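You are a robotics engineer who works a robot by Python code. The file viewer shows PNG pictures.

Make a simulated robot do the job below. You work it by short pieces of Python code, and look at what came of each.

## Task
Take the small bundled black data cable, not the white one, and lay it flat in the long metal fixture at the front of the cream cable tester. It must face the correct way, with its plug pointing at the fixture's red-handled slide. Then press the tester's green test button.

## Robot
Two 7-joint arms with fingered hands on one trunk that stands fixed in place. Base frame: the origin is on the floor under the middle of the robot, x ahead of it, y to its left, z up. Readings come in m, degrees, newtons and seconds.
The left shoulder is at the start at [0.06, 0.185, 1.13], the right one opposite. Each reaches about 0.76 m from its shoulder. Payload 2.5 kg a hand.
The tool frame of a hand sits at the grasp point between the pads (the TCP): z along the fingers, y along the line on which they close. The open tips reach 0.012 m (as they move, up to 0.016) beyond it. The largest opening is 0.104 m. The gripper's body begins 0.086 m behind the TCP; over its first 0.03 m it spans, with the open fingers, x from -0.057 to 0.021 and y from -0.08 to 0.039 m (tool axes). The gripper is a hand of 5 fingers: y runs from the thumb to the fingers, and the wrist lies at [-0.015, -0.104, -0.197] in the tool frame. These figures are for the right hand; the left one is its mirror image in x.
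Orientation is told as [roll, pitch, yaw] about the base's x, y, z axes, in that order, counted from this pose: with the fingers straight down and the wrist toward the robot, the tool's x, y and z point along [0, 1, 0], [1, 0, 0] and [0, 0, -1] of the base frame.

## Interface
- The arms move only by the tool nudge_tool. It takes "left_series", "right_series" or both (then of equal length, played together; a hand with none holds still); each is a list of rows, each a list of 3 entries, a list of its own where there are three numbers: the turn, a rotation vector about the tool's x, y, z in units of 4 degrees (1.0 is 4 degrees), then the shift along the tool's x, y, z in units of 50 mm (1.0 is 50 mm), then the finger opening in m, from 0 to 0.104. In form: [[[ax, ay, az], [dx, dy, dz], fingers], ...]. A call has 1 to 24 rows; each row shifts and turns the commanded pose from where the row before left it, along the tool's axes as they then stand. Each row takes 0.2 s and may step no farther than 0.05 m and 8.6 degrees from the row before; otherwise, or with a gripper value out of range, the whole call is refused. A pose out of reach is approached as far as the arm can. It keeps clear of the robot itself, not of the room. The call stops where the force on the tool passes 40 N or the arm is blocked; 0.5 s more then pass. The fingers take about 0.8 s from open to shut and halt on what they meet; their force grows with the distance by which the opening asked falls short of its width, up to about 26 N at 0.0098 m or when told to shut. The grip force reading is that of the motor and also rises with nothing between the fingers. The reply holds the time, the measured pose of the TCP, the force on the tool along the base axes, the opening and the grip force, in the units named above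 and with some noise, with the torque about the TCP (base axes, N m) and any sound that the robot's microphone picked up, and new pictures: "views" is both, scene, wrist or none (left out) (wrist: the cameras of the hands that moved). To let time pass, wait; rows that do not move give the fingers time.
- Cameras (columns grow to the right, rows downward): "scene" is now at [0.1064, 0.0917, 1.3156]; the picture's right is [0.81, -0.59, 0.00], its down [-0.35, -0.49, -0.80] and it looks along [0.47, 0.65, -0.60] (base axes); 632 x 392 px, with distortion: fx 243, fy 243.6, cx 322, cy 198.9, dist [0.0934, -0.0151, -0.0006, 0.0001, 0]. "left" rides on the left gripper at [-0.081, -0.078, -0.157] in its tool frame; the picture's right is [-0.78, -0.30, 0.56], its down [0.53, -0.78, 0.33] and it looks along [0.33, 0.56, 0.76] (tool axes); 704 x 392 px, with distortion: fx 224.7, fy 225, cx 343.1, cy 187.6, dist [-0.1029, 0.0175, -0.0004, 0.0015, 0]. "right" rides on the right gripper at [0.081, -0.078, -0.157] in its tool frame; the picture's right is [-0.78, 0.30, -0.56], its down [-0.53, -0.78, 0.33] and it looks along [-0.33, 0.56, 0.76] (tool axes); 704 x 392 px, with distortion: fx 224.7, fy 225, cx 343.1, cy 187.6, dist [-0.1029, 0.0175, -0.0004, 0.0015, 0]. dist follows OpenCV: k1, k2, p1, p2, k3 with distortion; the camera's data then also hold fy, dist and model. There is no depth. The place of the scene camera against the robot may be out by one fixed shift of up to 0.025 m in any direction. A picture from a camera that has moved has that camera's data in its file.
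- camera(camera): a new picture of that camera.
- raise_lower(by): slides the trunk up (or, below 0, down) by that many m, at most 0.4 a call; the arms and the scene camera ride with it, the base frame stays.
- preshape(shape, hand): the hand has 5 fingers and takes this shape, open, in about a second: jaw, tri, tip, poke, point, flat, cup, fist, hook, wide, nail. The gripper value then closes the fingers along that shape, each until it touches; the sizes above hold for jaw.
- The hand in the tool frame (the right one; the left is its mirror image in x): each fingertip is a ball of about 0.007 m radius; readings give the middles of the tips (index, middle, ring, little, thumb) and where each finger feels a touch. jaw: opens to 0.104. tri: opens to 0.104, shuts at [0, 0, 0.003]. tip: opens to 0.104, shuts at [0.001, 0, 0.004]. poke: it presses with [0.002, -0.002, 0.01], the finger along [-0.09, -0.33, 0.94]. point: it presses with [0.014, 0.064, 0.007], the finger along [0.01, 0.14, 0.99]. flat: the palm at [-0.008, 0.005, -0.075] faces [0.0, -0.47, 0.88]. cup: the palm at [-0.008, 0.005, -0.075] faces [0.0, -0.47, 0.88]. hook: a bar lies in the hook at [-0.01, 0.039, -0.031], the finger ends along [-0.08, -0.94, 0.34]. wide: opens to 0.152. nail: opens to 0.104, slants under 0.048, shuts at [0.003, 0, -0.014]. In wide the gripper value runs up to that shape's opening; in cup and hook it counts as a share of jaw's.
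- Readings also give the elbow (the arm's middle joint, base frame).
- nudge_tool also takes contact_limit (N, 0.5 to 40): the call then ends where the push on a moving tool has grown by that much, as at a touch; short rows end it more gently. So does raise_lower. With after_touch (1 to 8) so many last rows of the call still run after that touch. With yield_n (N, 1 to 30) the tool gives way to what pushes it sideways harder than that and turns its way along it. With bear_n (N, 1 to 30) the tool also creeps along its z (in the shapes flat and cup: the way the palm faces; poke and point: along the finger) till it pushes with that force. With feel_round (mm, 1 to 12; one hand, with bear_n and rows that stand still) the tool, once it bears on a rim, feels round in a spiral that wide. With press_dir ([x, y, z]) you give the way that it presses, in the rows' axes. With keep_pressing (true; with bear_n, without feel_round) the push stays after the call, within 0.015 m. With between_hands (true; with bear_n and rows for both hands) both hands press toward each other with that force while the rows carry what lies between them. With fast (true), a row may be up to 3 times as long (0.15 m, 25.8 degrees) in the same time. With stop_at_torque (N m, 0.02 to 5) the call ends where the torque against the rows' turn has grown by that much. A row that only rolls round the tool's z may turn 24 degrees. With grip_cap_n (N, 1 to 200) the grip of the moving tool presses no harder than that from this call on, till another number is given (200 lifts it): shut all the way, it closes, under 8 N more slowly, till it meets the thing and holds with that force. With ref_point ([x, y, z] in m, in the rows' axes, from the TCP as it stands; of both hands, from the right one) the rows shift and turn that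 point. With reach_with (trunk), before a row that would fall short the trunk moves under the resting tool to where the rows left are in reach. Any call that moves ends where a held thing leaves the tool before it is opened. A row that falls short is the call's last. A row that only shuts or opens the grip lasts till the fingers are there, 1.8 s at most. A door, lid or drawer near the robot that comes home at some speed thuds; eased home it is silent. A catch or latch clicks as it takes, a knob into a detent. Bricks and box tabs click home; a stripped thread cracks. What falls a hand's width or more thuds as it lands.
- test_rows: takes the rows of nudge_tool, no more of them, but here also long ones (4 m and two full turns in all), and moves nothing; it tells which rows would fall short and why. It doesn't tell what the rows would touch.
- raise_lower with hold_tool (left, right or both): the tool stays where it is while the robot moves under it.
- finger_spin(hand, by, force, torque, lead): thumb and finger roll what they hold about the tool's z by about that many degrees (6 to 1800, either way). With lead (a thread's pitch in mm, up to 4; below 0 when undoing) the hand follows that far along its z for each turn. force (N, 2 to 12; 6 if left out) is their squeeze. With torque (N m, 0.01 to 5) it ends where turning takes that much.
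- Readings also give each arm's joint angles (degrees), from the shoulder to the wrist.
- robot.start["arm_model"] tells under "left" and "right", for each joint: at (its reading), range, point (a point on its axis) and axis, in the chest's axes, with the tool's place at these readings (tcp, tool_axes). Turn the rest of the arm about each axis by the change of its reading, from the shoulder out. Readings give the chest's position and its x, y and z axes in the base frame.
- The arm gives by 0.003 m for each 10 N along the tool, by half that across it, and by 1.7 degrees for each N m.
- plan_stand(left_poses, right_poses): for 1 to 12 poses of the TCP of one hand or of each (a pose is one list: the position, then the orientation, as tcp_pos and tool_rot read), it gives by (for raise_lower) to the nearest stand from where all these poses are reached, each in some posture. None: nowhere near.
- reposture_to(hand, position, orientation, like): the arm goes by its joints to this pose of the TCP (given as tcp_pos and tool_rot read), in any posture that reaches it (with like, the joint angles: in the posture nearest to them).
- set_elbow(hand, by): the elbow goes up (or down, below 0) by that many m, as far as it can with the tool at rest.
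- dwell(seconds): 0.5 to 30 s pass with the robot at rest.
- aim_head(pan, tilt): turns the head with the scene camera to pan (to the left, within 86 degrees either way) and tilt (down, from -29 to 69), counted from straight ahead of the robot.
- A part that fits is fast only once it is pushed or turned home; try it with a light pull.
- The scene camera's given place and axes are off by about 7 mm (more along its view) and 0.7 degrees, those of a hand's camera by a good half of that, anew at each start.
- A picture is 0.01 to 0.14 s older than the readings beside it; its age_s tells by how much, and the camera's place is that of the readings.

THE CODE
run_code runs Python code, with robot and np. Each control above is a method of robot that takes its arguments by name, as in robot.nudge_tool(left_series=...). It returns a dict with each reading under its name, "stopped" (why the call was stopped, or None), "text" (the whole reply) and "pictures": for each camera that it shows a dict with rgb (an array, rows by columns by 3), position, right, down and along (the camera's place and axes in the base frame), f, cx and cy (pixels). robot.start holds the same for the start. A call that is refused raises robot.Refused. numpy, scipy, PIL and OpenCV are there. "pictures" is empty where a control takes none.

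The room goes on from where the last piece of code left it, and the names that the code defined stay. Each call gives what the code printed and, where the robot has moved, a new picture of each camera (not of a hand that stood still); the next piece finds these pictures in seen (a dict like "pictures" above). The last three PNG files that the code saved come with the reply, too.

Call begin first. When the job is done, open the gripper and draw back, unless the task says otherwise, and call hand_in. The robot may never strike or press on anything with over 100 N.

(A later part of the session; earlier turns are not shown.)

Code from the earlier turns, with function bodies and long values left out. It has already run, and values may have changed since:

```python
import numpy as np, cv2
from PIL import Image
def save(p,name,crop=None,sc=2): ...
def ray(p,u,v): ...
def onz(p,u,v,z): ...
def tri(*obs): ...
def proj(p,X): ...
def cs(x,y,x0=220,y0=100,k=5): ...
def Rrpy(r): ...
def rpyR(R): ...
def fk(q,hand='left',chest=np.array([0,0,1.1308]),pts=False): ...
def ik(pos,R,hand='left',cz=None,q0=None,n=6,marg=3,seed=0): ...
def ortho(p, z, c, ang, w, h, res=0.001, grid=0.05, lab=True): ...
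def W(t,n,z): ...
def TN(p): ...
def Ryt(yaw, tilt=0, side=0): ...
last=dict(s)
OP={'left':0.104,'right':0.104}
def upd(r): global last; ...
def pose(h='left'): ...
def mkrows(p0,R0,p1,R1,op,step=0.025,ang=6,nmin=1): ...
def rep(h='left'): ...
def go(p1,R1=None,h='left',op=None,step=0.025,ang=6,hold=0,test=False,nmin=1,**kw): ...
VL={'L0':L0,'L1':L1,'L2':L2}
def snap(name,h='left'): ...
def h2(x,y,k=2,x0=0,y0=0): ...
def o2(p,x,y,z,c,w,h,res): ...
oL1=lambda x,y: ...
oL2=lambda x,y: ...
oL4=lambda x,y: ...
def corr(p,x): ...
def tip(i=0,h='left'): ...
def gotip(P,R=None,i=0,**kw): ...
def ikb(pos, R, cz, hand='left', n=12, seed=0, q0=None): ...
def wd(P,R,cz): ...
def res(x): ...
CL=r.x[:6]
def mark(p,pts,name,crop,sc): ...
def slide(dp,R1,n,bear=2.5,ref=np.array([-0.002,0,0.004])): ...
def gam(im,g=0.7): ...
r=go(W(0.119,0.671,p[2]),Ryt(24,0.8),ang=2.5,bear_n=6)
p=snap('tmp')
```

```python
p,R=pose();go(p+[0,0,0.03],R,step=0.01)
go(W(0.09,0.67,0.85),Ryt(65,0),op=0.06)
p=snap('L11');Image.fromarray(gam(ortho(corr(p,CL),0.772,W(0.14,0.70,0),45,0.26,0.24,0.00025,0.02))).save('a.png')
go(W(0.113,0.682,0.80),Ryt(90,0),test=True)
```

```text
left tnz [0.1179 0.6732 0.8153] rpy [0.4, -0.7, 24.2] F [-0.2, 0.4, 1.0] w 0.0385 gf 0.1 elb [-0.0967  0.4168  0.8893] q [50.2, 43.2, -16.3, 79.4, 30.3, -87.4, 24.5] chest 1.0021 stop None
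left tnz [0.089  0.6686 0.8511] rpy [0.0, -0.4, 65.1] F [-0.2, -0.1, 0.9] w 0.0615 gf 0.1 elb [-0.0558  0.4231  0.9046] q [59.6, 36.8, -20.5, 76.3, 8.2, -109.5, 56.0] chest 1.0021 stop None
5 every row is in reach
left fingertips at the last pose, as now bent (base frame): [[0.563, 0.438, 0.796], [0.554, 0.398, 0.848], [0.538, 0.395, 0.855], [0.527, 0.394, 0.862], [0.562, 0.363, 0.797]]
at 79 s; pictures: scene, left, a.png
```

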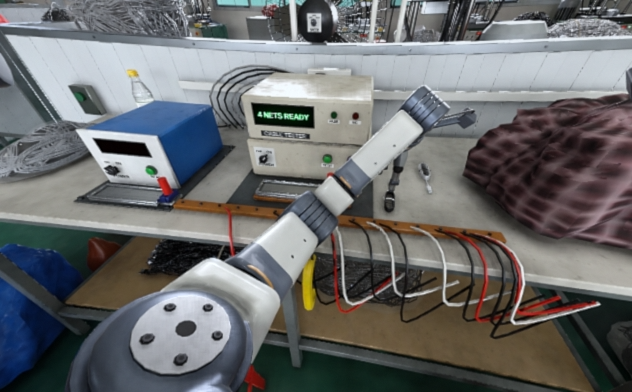

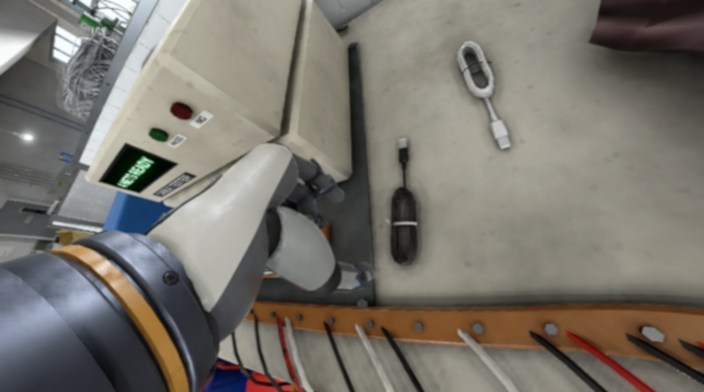

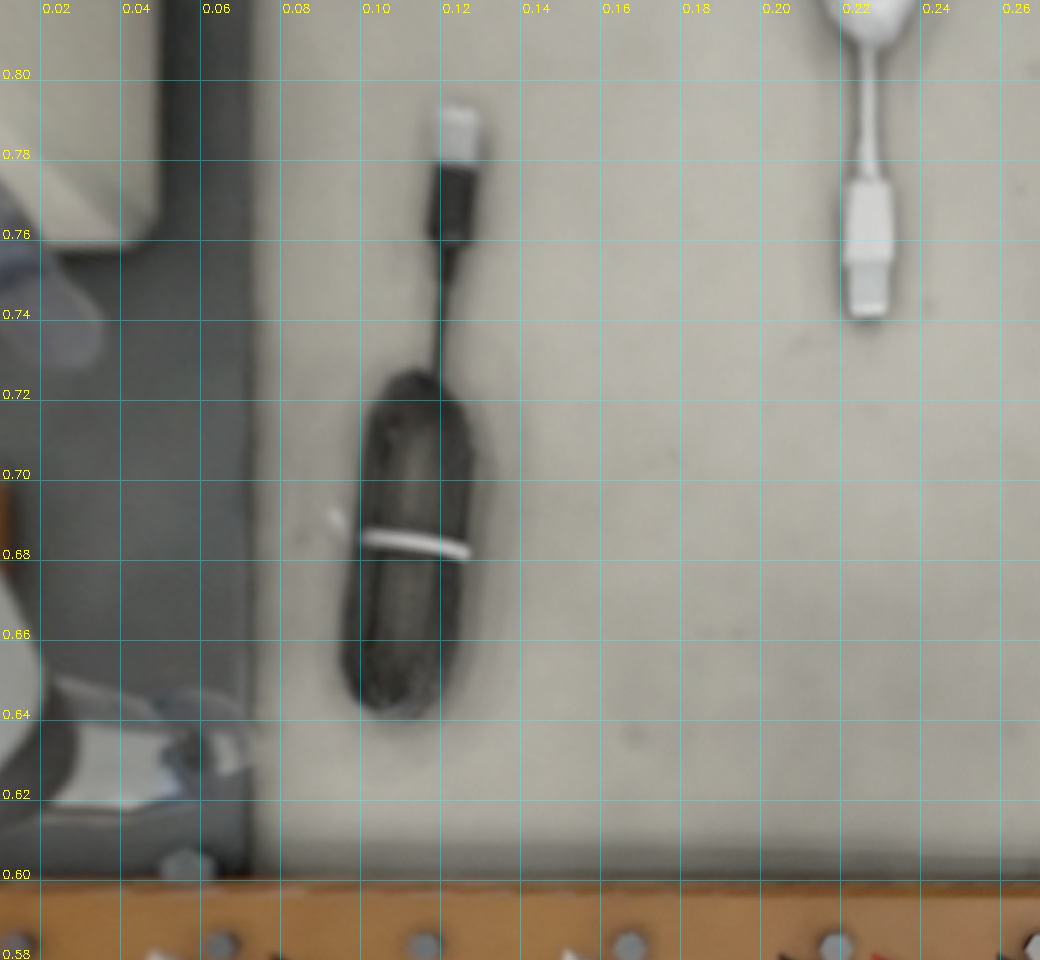

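```python
go(W(0.1115,0.684,0.805),Ryt(90,0))
r=go(W(0.1115,0.684,0.776),Ryt(90,0),step=0.003,contact_limit=3)
print(TN(tip(0)),TN(tip(4)),r.get('left_touch'))
p=snap('tmp');Image.fromarray(gam(ortho(corr(p,CL),0.772,W(0.14,0.70,0),45,0.26,0.24,0.00025,0.02))).save('a.png')
if not r['stopped']:
    r=go(W(0.118,0.674,0.776),Ryt(50,0),ang=2.5,contact_limit=4)
    print(TN(tip(0)),TN(tip(4)),r.get('left_touch'))
    p=snap('tmp');Image.fromarray(gam(ortho(corr(p,CL),0.772,W(0.14,0.70,0),45,0.26,0.24,0.00025,0.02))).save('b.png')
```

```text
left tnz [0.1124 0.683  0.8033] rpy [0.1, 0.4, 89.9] F [-0.4, 0.0, 0.7] w 0.0615 gf 0.0 elb [0.011  0.4132 0.9267] q [68.4, 24.2, -24.2, 47.1, -4.7, -106.0, 77.2] chest 1.0022 stop None
left tnz [0.1115 0.6837 0.7786] rpy [-0.4, 0.0, 90.3] F [0.1, 0.4, -0.1] w 0.0615 gf 0.0 elb [0.0063 0.4139 0.9157] q [65.1, 24.0, -23.8, 47.4, -5.0, -103.6, 79.5] chest 1.0022 stop None
[0.085  0.7104 0.7746] [0.1377 0.6567 0.7752] None
left tnz [0.1189 0.6739 0.775 ] rpy [0.3, -0.1, 49.7] F [0.2, -1.0, 0.8] w 0.0616 gf 0.2 elb [-0.0706  0.4103  0.8748] q [50.3, 36.8, -21.4, 74.7, 13.9, -92.7, 49.8] chest 1.0017 stop None
[0.1161 0.7114 0.7711] [0.1216 0.6359 0.7715] None
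at 87 s; pictures: scene, left, a.png, b.png
```

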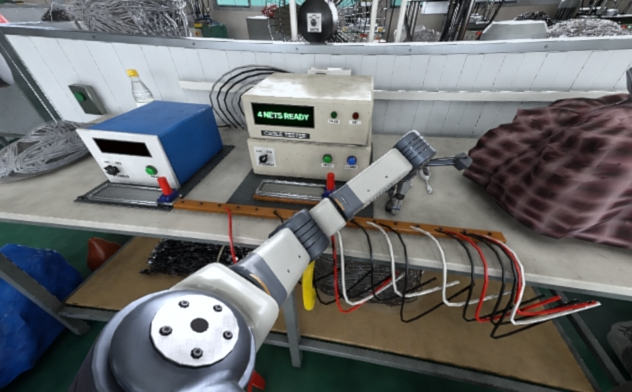

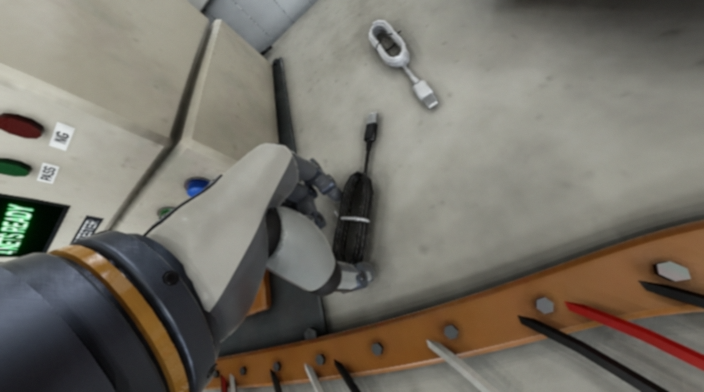

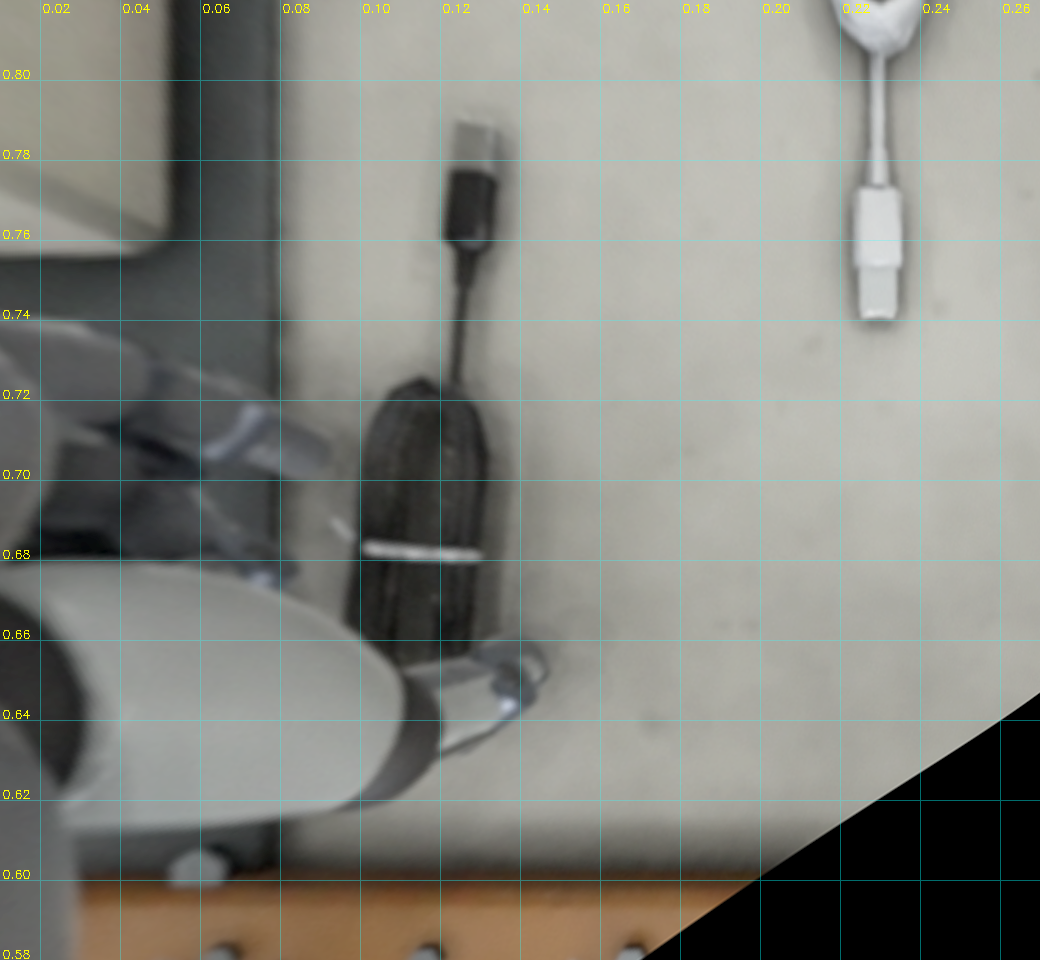

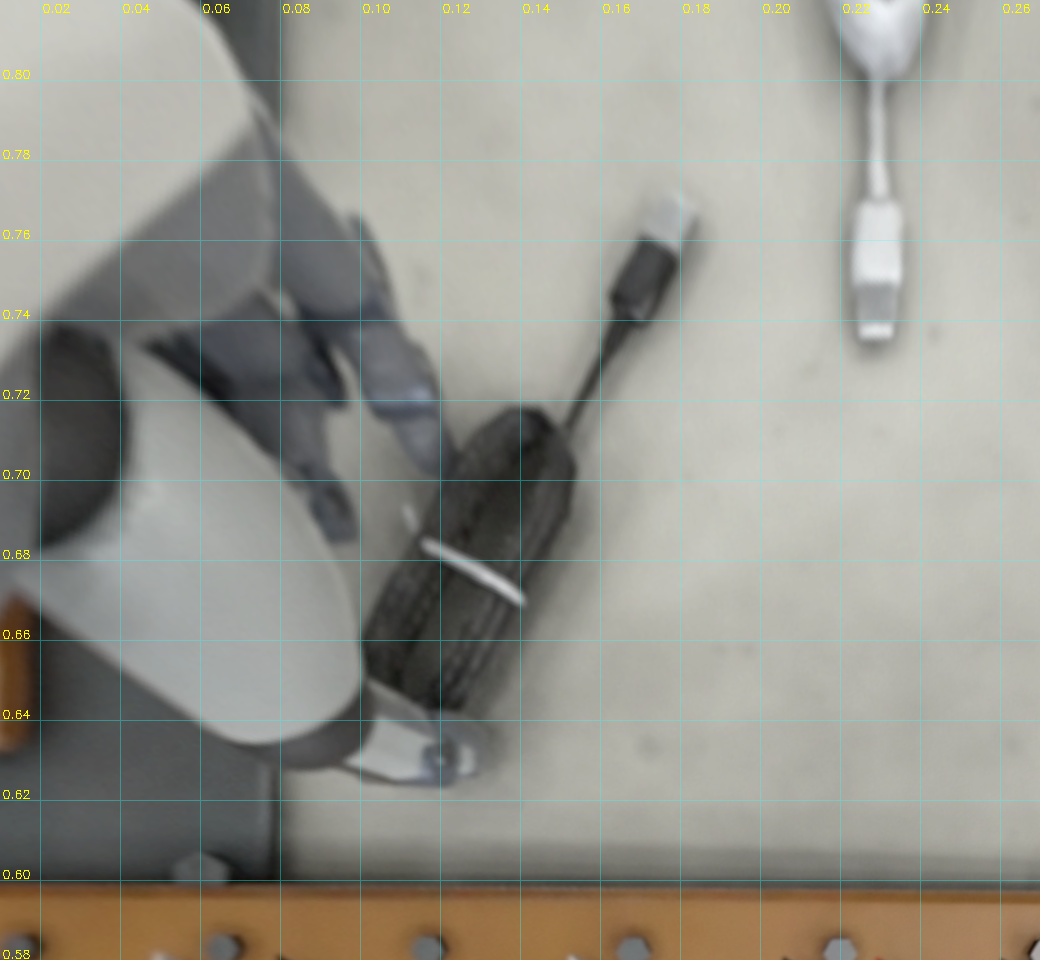

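```python
r=go(W(0.121,0.675,0.776),Ryt(35,0),ang=2.5,contact_limit=4)
r=go(W(0.121,0.675,0.776),Ryt(42,0),ang=2.5,contact_limit=4)
go(W(0.121,0.675,0.81),Ryt(42,0),step=0.008)
go(W(0.085,0.67,0.85),Ryt(65,0))
p=snap('L12');Image.fromarray(gam(ortho(corr(p,CL),0.772,W(0.14,0.70,0),45,0.26,0.24,0.00025,0.02))).save('a.png')
```

```text
left tnz [0.1193 0.6754 0.7759] rpy [0.0, 0.3, 35.1] F [0.2, -0.3, 1.0] w 0.0616 gf 0.1 elb [-0.0914  0.4122  0.8751] q [47.9, 40.4, -19.0, 76.5, 23.1, -86.2, 36.4] chest 1.0017 stop None
left tnz [0.1229 0.675  0.7754] rpy [-0.3, -0.4, 41.7] F [-0.3, 0.8, -0.9] w 0.0616 gf 0.0 elb [-0.0799  0.4138  0.8744] q [48.6, 38.6, -19.8, 76.5, 18.3, -88.7, 43.1] chest 1.0017 stop None
left tnz [0.1213 0.6759 0.8099] rpy [0.1, 0.4, 42.2] F [-0.1, 0.1, -0.6] w 0.0616 gf 0.1 elb [-0.0736  0.4207  0.891 ] q [53.4, 38.8, -19.7, 76.3, 18.9, -93.9, 41.1] chest 1.0017 stop None
left tnz [0.0841 0.6681 0.853 ] rpy [0.0, 0.0, 65.0] F [0.0, 0.5, -0.6] w 0.0616 gf 0.0 elb [-0.0629  0.4247  0.9073] q [59.3, 37.7, -20.2, 76.9, 9.0, -109.8, 55.6] chest 1.0017 stop None
at 93 s; pictures: scene, left, a.png
```

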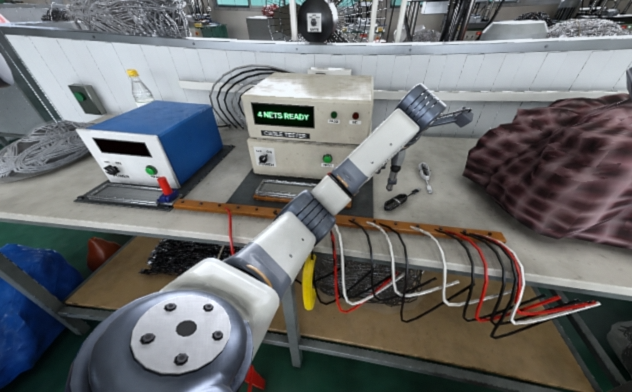

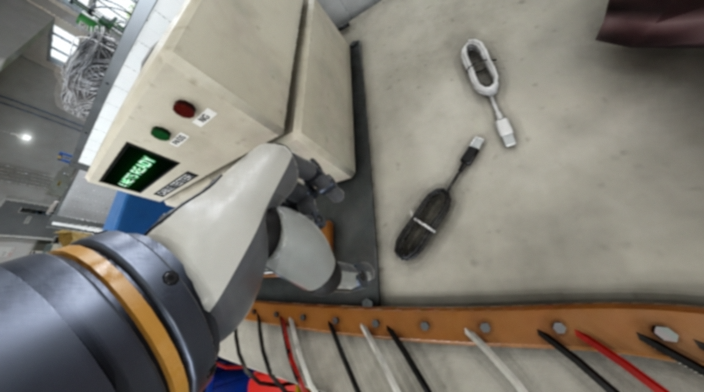

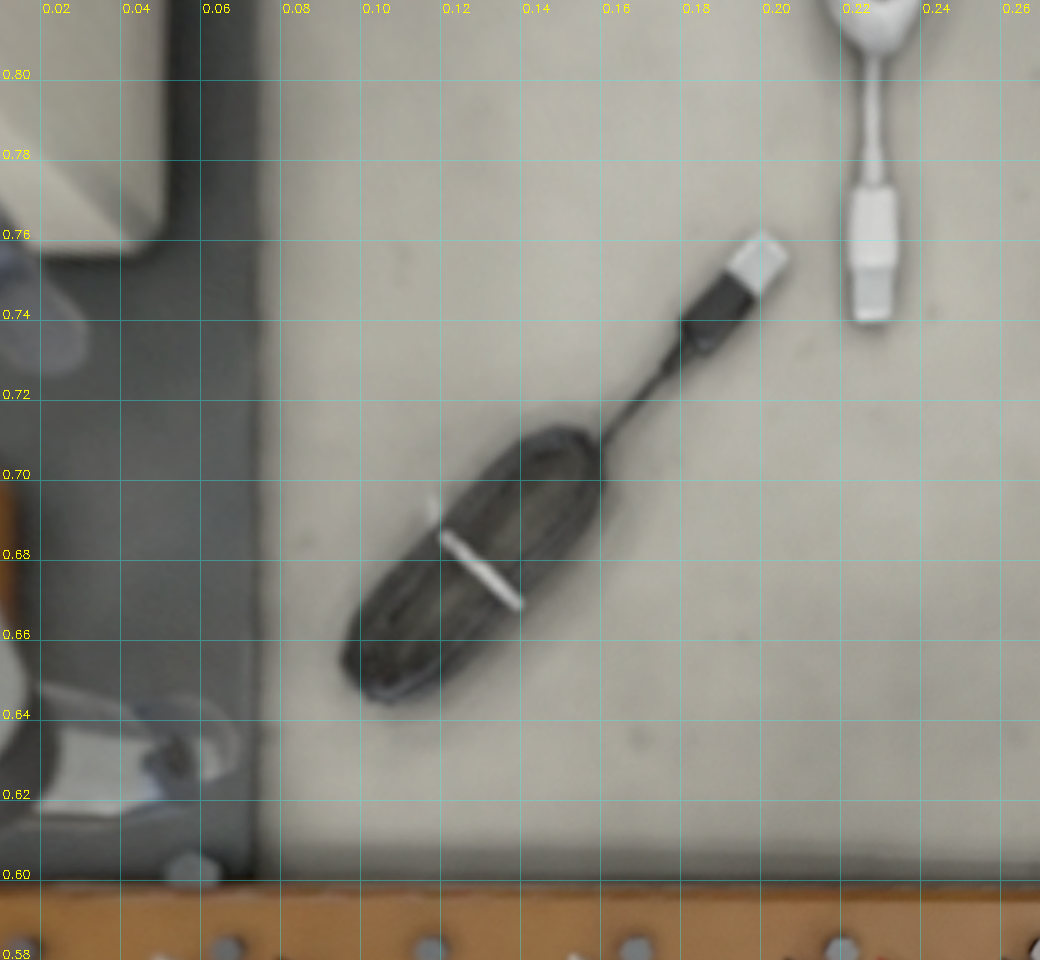

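```python
go(W(0.06,0.66,0.90),Ryt(50,5))
upd(robot.preshape(shape='poke',hand='left'));OP['left']=0.0
go(W(-0.19,0.66,0.90),Ryt(45,10))
gotip(W(-0.19,0.674,0.815),Ryt(45,12))
r=gotip(W(-0.19,0.674,0.775),Ryt(45,12),step=0.002,contact_limit=2)
def touchpts(r):
    p,R=pose();return [None if a is None else TN(p+R@np.array(a)) for a in (r.get('left_touch') or [])]
print(TN(tip()),touchpts(r))
p=snap('L13');mark(corr(p,CL),[tip()],'a.png',(260,90,560,330),4)
gotip(W(-0.19,0.674,0.81),Ryt(45,12))
gotip(W(-0.19,0.644,0.81),Ryt(45,12))
r=gotip(W(-0.19,0.644,0.78),Ryt(45,12),step=0.002,contact_limit=2)
print(TN(tip()),touchpts(r))
p=snap('L14');mark(corr(p,CL),[tip()],'b.png',(260,90,560,330),4)
gotip(W(-0.19,0.644,0.82),Ryt(45,12))
```

```text
left tnz [0.0597 0.66   0.8985] rpy [0.1, -5.2, 50.1] F [-0.6, -0.4, 0.3] w 0.0616 gf 0.0 elb [-0.1056  0.4295  0.9138] q [56.0, 46.9, -16.2, 90.7, 18.7, -108.2, 44.1] chest 1.0026 stop None
left tnz [-0.1908  0.6627  0.8982] rpy [-0.6, -9.7, 44.8] F [0.5, -0.5, -0.2] w 0.0002 gf 0.0 elb [-0.2406  0.3569  0.8737] q [6.0, 58.3, 52.4, 97.6, 35.3, -96.9, 9.5] chest 1.0026 stop None
left tnz [-0.1921  0.6707  0.8184] rpy [0.5, -12.0, 45.1] F [-0.8, 0.1, 0.6] w 0.0002 gf 0.1 elb [-0.2261  0.3224  0.8257] q [-0.1, 45.5, 53.1, 99.4, 28.7, -83.9, 6.3] chest 1.0027 stop None
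left tnz [-0.1889  0.6737  0.7955] rpy [0.5, -12.0, 45.1] F [-0.8, -0.3, 0.6] w 0.0002 gf 0.1 elb [-0.2195  0.3179  0.8157] q [-1.0, 42.8, 52.4, 98.7, 27.5, -80.4, 5.8] chest 1.0026 stop stopped in row 13 (left hand): the force on the tool changed by as much as was asked; the commanded pose now lies on the row's line, as far along as the tool got
[-0.187   0.6752  0.7931] [array([-0.1837,  0.6806,  0.7856]), None, None, None, None]
left tnz [-0.1939  0.672   0.8124] rpy [-0.1, -12.0, 45.2] F [-0.1, 0.6, -0.5] w 0.0002 gf 0.2 elb [-0.2215  0.3226  0.825 ] q [-0.4, 44.6, 53.7, 98.8, 28.9, -82.8, 5.6] chest 1.0026 stop None
left tnz [-0.1923  0.6418  0.8128] rpy [-0.1, -12.3, 44.7] F [0.5, -0.1, -0.1] w 0.0002 gf 0.1 elb [-0.2219  0.3028  0.8097] q [-4.0, 40.6, 57.8, 107.3, 29.5, -86.6, 5.5] chest 1.0027 stop None
left tnz [-0.1928  0.643   0.8007] rpy [-0.1, -12.2, 44.6] F [1.3, 0.4, 1.8] w 0.0002 gf 0.0 elb [-0.2211  0.2995  0.8047] q [-4.6, 39.0, 57.8, 106.7, 29.0, -84.6, 4.8] chest 1.0026 stop stopped in row 9 (left hand): the force on the tool changed by as much as was asked; the commanded pose now lies on the row's line, as far along as the tool got
[-0.1908  0.6444  0.7984] [array([-0.1906,  0.6436,  0.792 ]), None, None, None, None]
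left tnz [-0.1936  0.6439  0.821 ] rpy [-0.3, -11.5, 45.2] F [-0.3, 0.5, 1.3] w 0.0002 gf 0.2 elb [-0.2242  0.3116  0.8128] q [-3.1, 42.3, 57.7, 106.6, 29.7, -88.4, 6.2] chest 1.0026 stop None
at 106 s; pictures: scene, left, a.png, b.png
```

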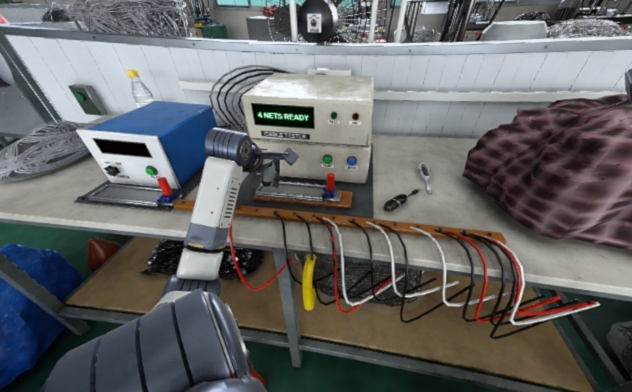

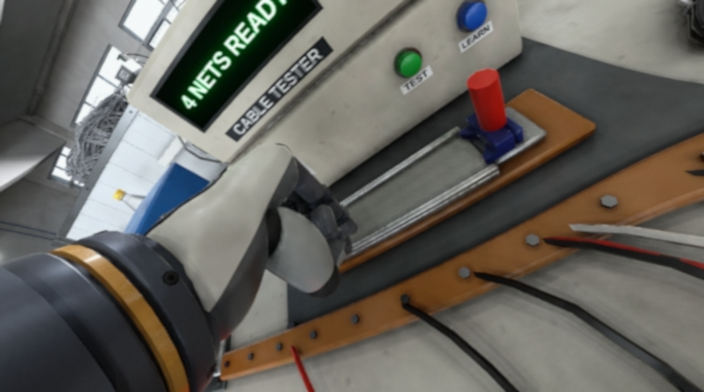

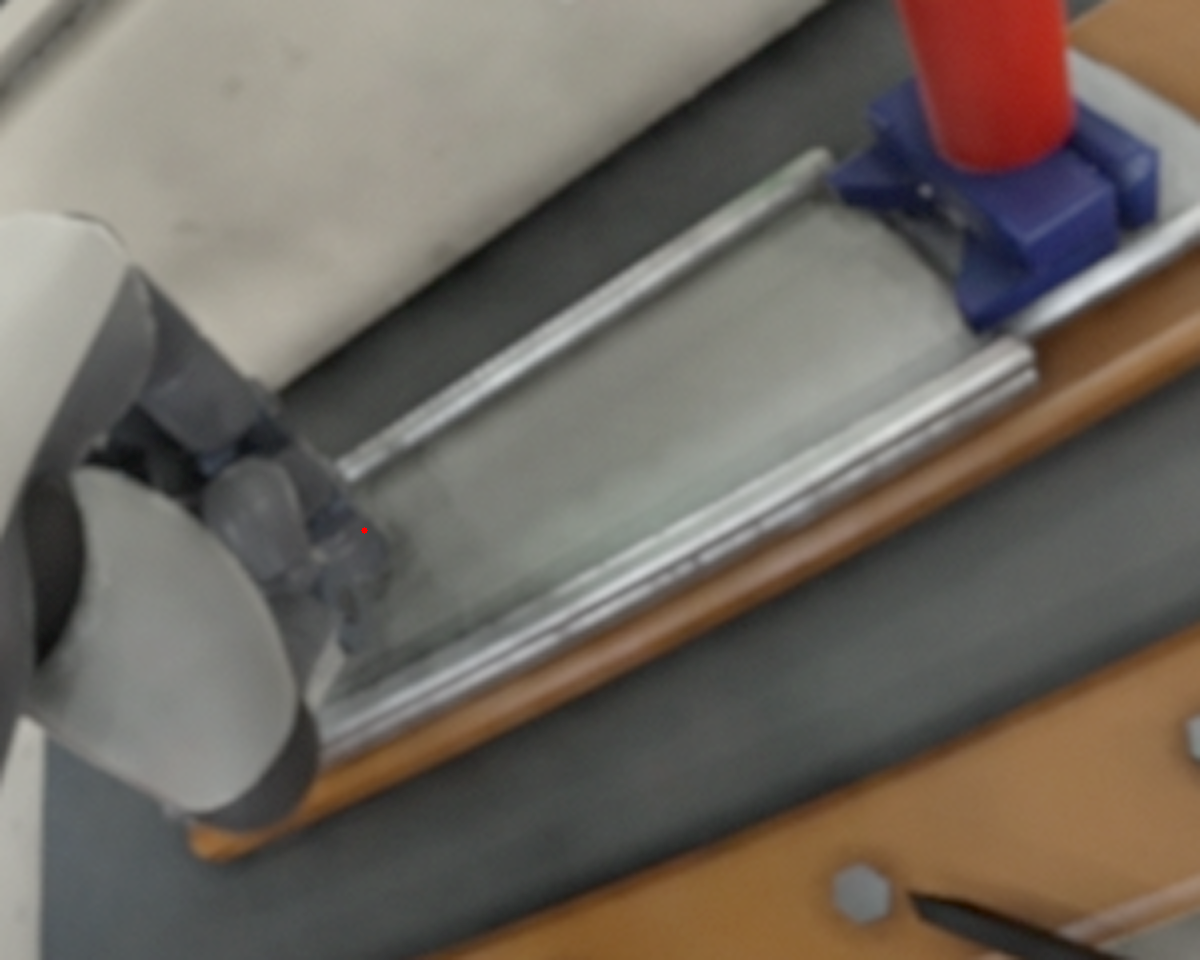

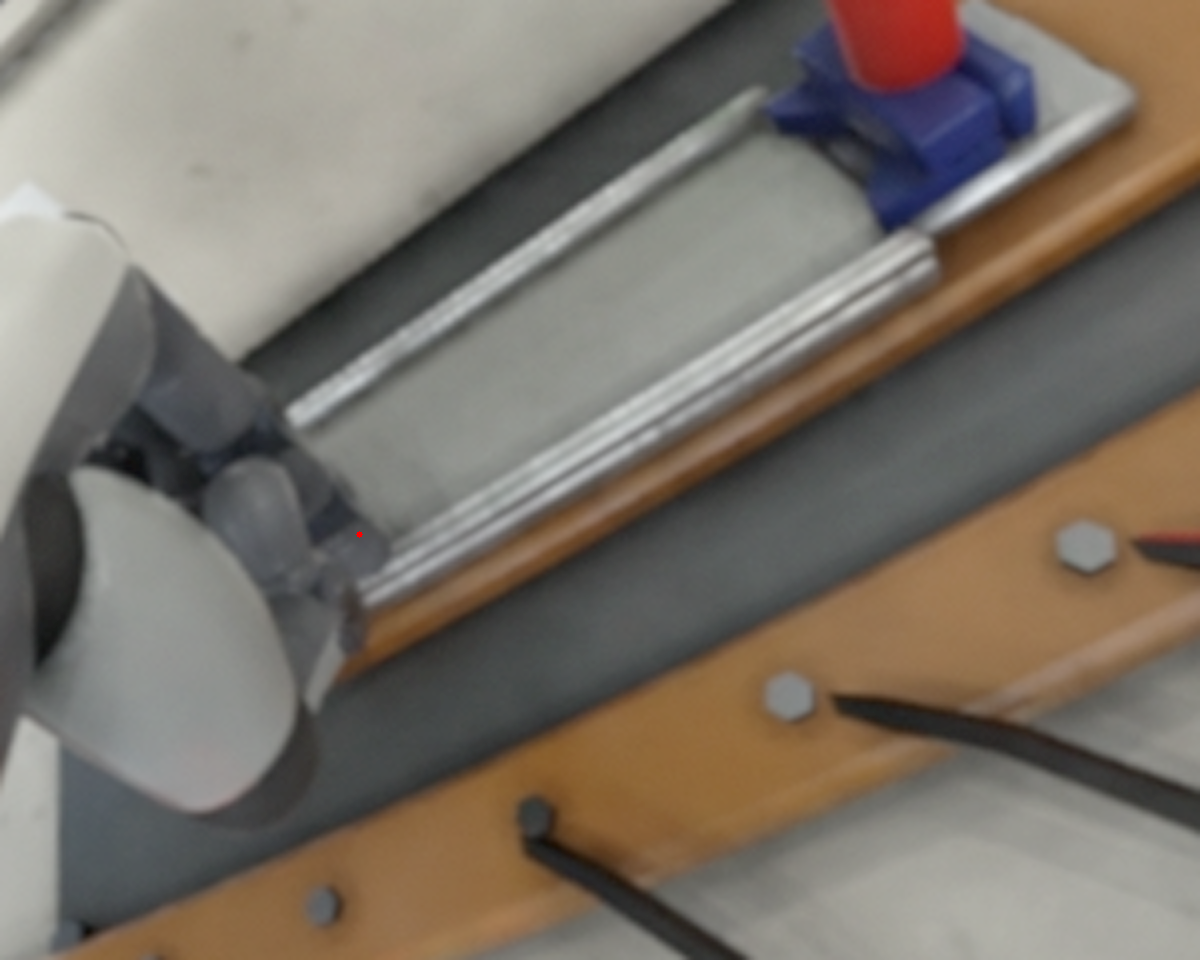

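```python
snap('L15')
ims=[ortho(corr(VL[k],CL),0.791,W(-0.15,0.672,0),45,0.28,0.09,0.00025,0.02) for k in ('L4','L13','L15')]
Image.fromarray(np.vstack(ims)).save('a.png')
go(W(-0.19,0.65,0.90),Ryt(45,5))
go(W(0.10,0.66,0.90),Ryt(65,0))
upd(robot.preshape(shape='tri',hand='left'))
go(None,op=0.05,hold=3);print(last['left_fingertips'])
Rg=Ryt(92,0,4)
print(wd(W(0.132,0.682,0.776),Rg,1.0),wd(W(0.132,0.682,0.776),Ryt(92,0,0),1.0))
go(W(0.132,0.682,0.776),Rg,test=True)
```

```text
left tnz [-0.1888  0.649   0.9016] rpy [0.2, -5.0, 45.2] F [0.2, -0.1, 0.6] w 0.0002 gf 0.1 elb [-0.242   0.3652  0.8889] q [7.1, 61.1, 50.4, 96.8, 36.9, -102.3, 11.4] chest 1.0026 stop None
left tnz [0.102  0.6588 0.8986] rpy [0.1, 0.0, 65.1] F [-1.1, -0.9, 0.3] w 0.0002 gf 0.2 elb [-0.0522  0.434   0.943 ] q [69.6, 37.5, -28.0, 74.2, 12.9, -114.4, 57.3] chest 1.0028 stop None
left tnz [0.1018 0.6588 0.8986] rpy [0.0, 0.0, 65.0] F [0.0, -0.6, -0.5] w 0.05 gf 0.1 elb [-0.0522  0.434   0.943 ] q [69.4, 37.6, -27.9, 74.5, 13.0, -114.4, 57.3] chest 1.0028 stop None
[[-0.0089, 0.0317, 0.0034], [0.0091, 0.0325, 0.0039], [0.024, -0.007, -0.0544], [0.0367, -0.0085, -0.0621], [0.0001, -0.0332, 0.003]]
(0.501, array([0.1885, 0.5901, 0.9715])) (0.515, array([0.1978, 0.6001, 0.973 ]))
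6 every row is in reach
left fingertips at the last pose, as now bent (base frame): [[0.583, 0.422, 0.774], [0.566, 0.422, 0.772], [0.547, 0.382, 0.83], [0.534, 0.379, 0.836], [0.577, 0.357, 0.774]]
at 113 s; pictures: scene, left, a.png
```

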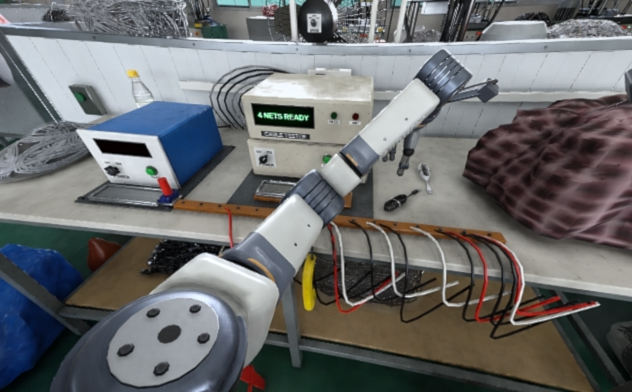

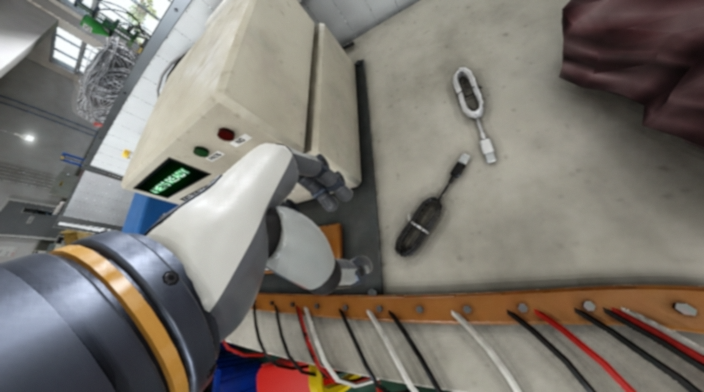

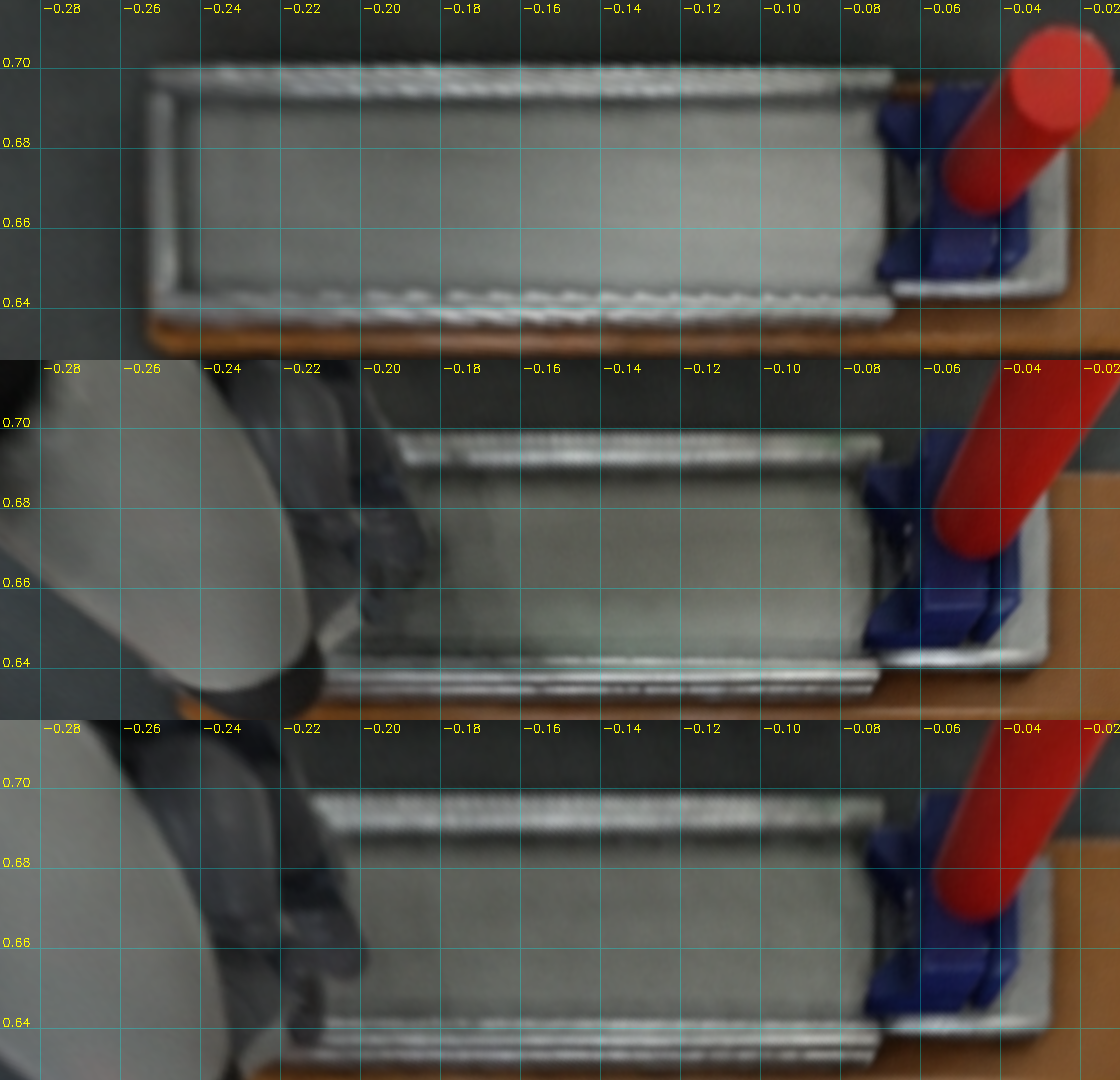

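```python
Rg=Ryt(92,0,3)
go(W(0.125,0.675,0.83),Ryt(85,0,2))
go(W(0.132,0.682,0.80),Rg)
p=snap('L16');Image.fromarray(gam(ortho(corr(p,CL),0.772,W(0.14,0.70,0),45,0.26,0.24,0.00025,0.02))).save('a.png')
r=go(W(0.132,0.682,0.778),Rg,step=0.003,contact_limit=3)
print(TN(tip(0)),TN(tip(1)),TN(tip(4)),touchpts(r))
p=snap('tmp');mark(corr(p,CL),[tip(0),tip(1),tip(4)],'b.png',(260,130,500,330),5)
```

```text
left tnz [0.1248 0.6775 0.8315] rpy [-2.1, -0.1, 85.0] F [-0.2, -0.1, 0.4] w 0.05 gf 0.0 elb [-0.0094  0.4216  0.9319] q [68.9, 27.7, -29.9, 55.8, 2.6, -109.0, 76.9] chest 1.0028 stop None
left tnz [0.1306 0.6799 0.8011] rpy [-2.7, -0.3, 92.2] F [0.7, -0.5, 0.9] w 0.05 gf 0.1 elb [0.0091 0.4165 0.9288] q [69.0, 23.9, -29.9, 47.0, -0.4, -105.7, 84.7] chest 1.0028 stop None
left tnz [0.1321 0.6838 0.7765] rpy [-3.2, 0.1, 92.0] F [0.3, -0.2, 0.0] w 0.05 gf 0.1 elb [0.0124 0.4103 0.9184] q [67.0, 23.2, -29.5, 45.1, -0.6, -102.2, 86.5] chest 1.0028 stop None
[0.1151 0.712  0.7735] [0.1023 0.6994 0.772 ] [0.1564 0.6612 0.7736] []
at 117 s; pictures: scene, left, a.png, b.png
```

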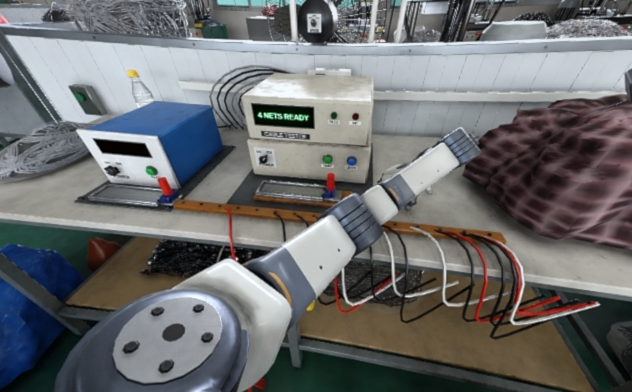

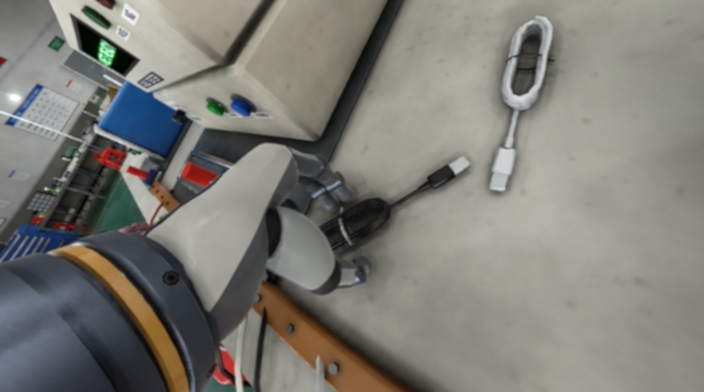

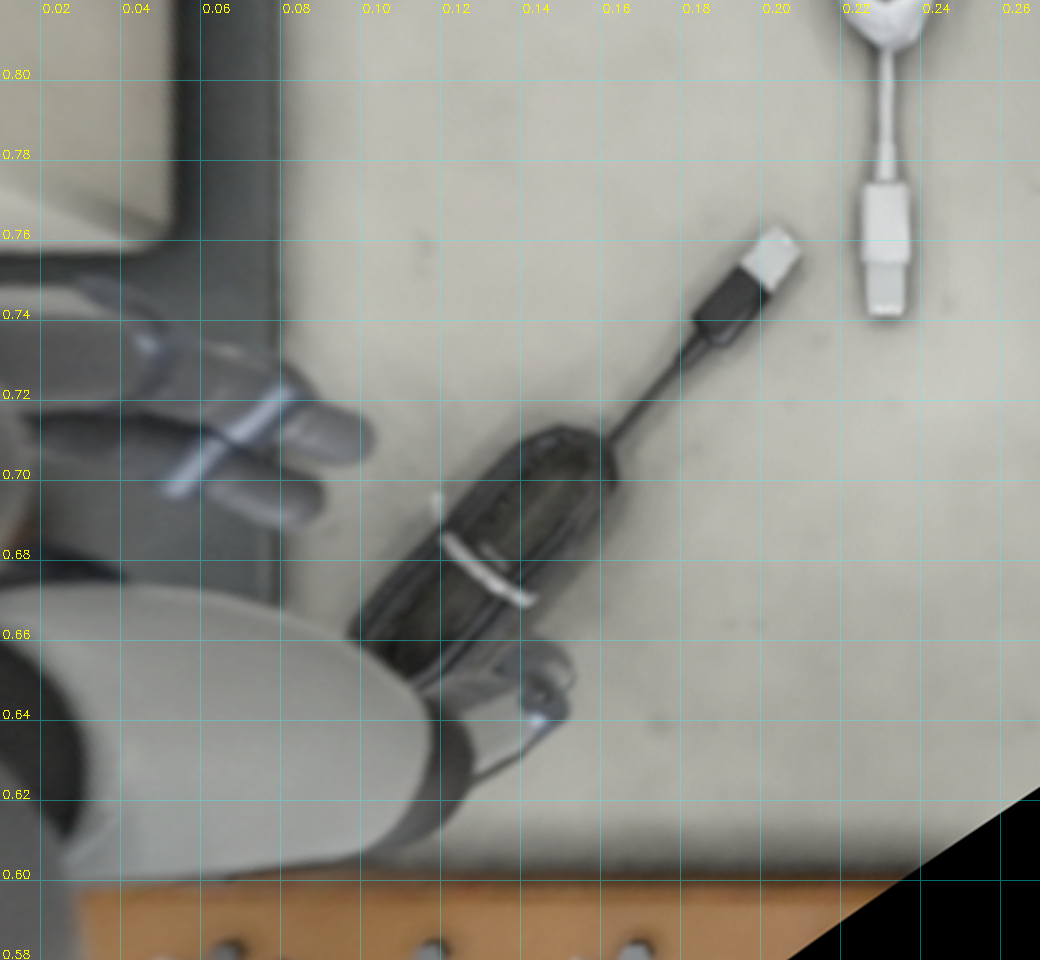

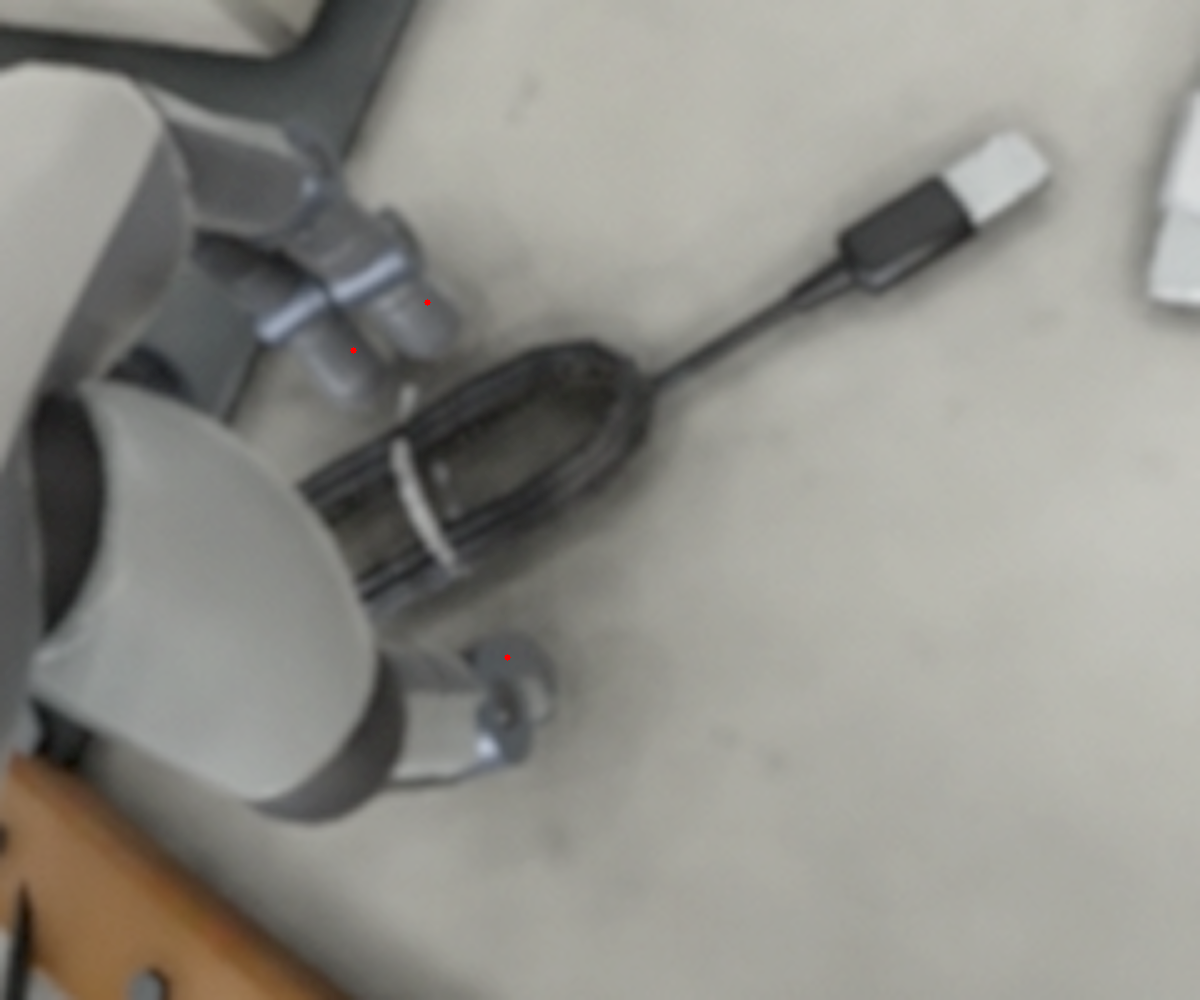

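```python
r=go(W(0.133,0.683,0.7755),Rg,contact_limit=3)
r=go(None,op=0.0,hold=3,grip_cap_n=8)
print(last['left_fingertips'],r.get('left_touch'))
GP,GR=pose()
p=snap('G0');mark(corr(p,CL),[],'a.png',(260,130,500,330),4)
p,R=pose();r=go(p+[0,0,0.03],R,step=0.006)
print(last['left_fingertips'],r.get('left_touch'))
p=snap('G1');mark(corr(p,CL),[],'b.png',(260,130,500,330),4)
```

```text
left tnz [0.1339 0.6798 0.7745] rpy [-3.1, 0.1, 91.6] F [0.9, -0.9, 0.8] w 0.05 gf 0.1 elb [0.0142 0.4086 0.9184] q [66.6, 23.2, -29.5, 45.7, -0.5, -102.2, 86.3] chest 1.0028 stop None
left tnz [0.1337 0.68   0.7748] rpy [-3.1, 0.1, 91.6] F [0.2, 0.3, 1.4] w 0.0275 gf 8.7 elb [0.0142 0.4086 0.9184] q [66.6, 23.2, -29.5, 45.7, -0.5, -102.2, 86.3] chest 1.0028 stop None
[[-0.0077, 0.0206, 0.0034], [0.0096, 0.021, 0.0036], [0.0243, -0.0075, -0.0634], [0.0364, -0.0072, -0.0677], [0.0002, -0.0217, 0.0025]] [[-0.0093, 0.0146, 0.0046], [0.008, 0.0152, 0.004], None, None, [-0.0004, -0.0174, 0.0031]]
left tnz [0.1341 0.6809 0.8048] rpy [-3.1, 0.1, 91.6] F [0.9, 0.3, -0.5] w 0.0274 gf 7.6 elb [0.0117 0.4146 0.9325] q [69.7, 23.4, -29.4, 46.3, -0.8, -105.1, 84.1] chest 1.0028 stop None
[[-0.009, 0.0204, 0.0036], [0.0085, 0.0203, 0.0038], [0.0261, -0.0049, -0.066], [0.037, -0.0048, -0.0707], [0.0002, -0.0217, 0.0025]] [[-0.0099, 0.0158, 0.0039], [0.008, 0.0144, 0.0036], None, None, [0.0002, -0.0168, 0.0025]]
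at 121 s; pictures: scene, left, a.png, b.png
```

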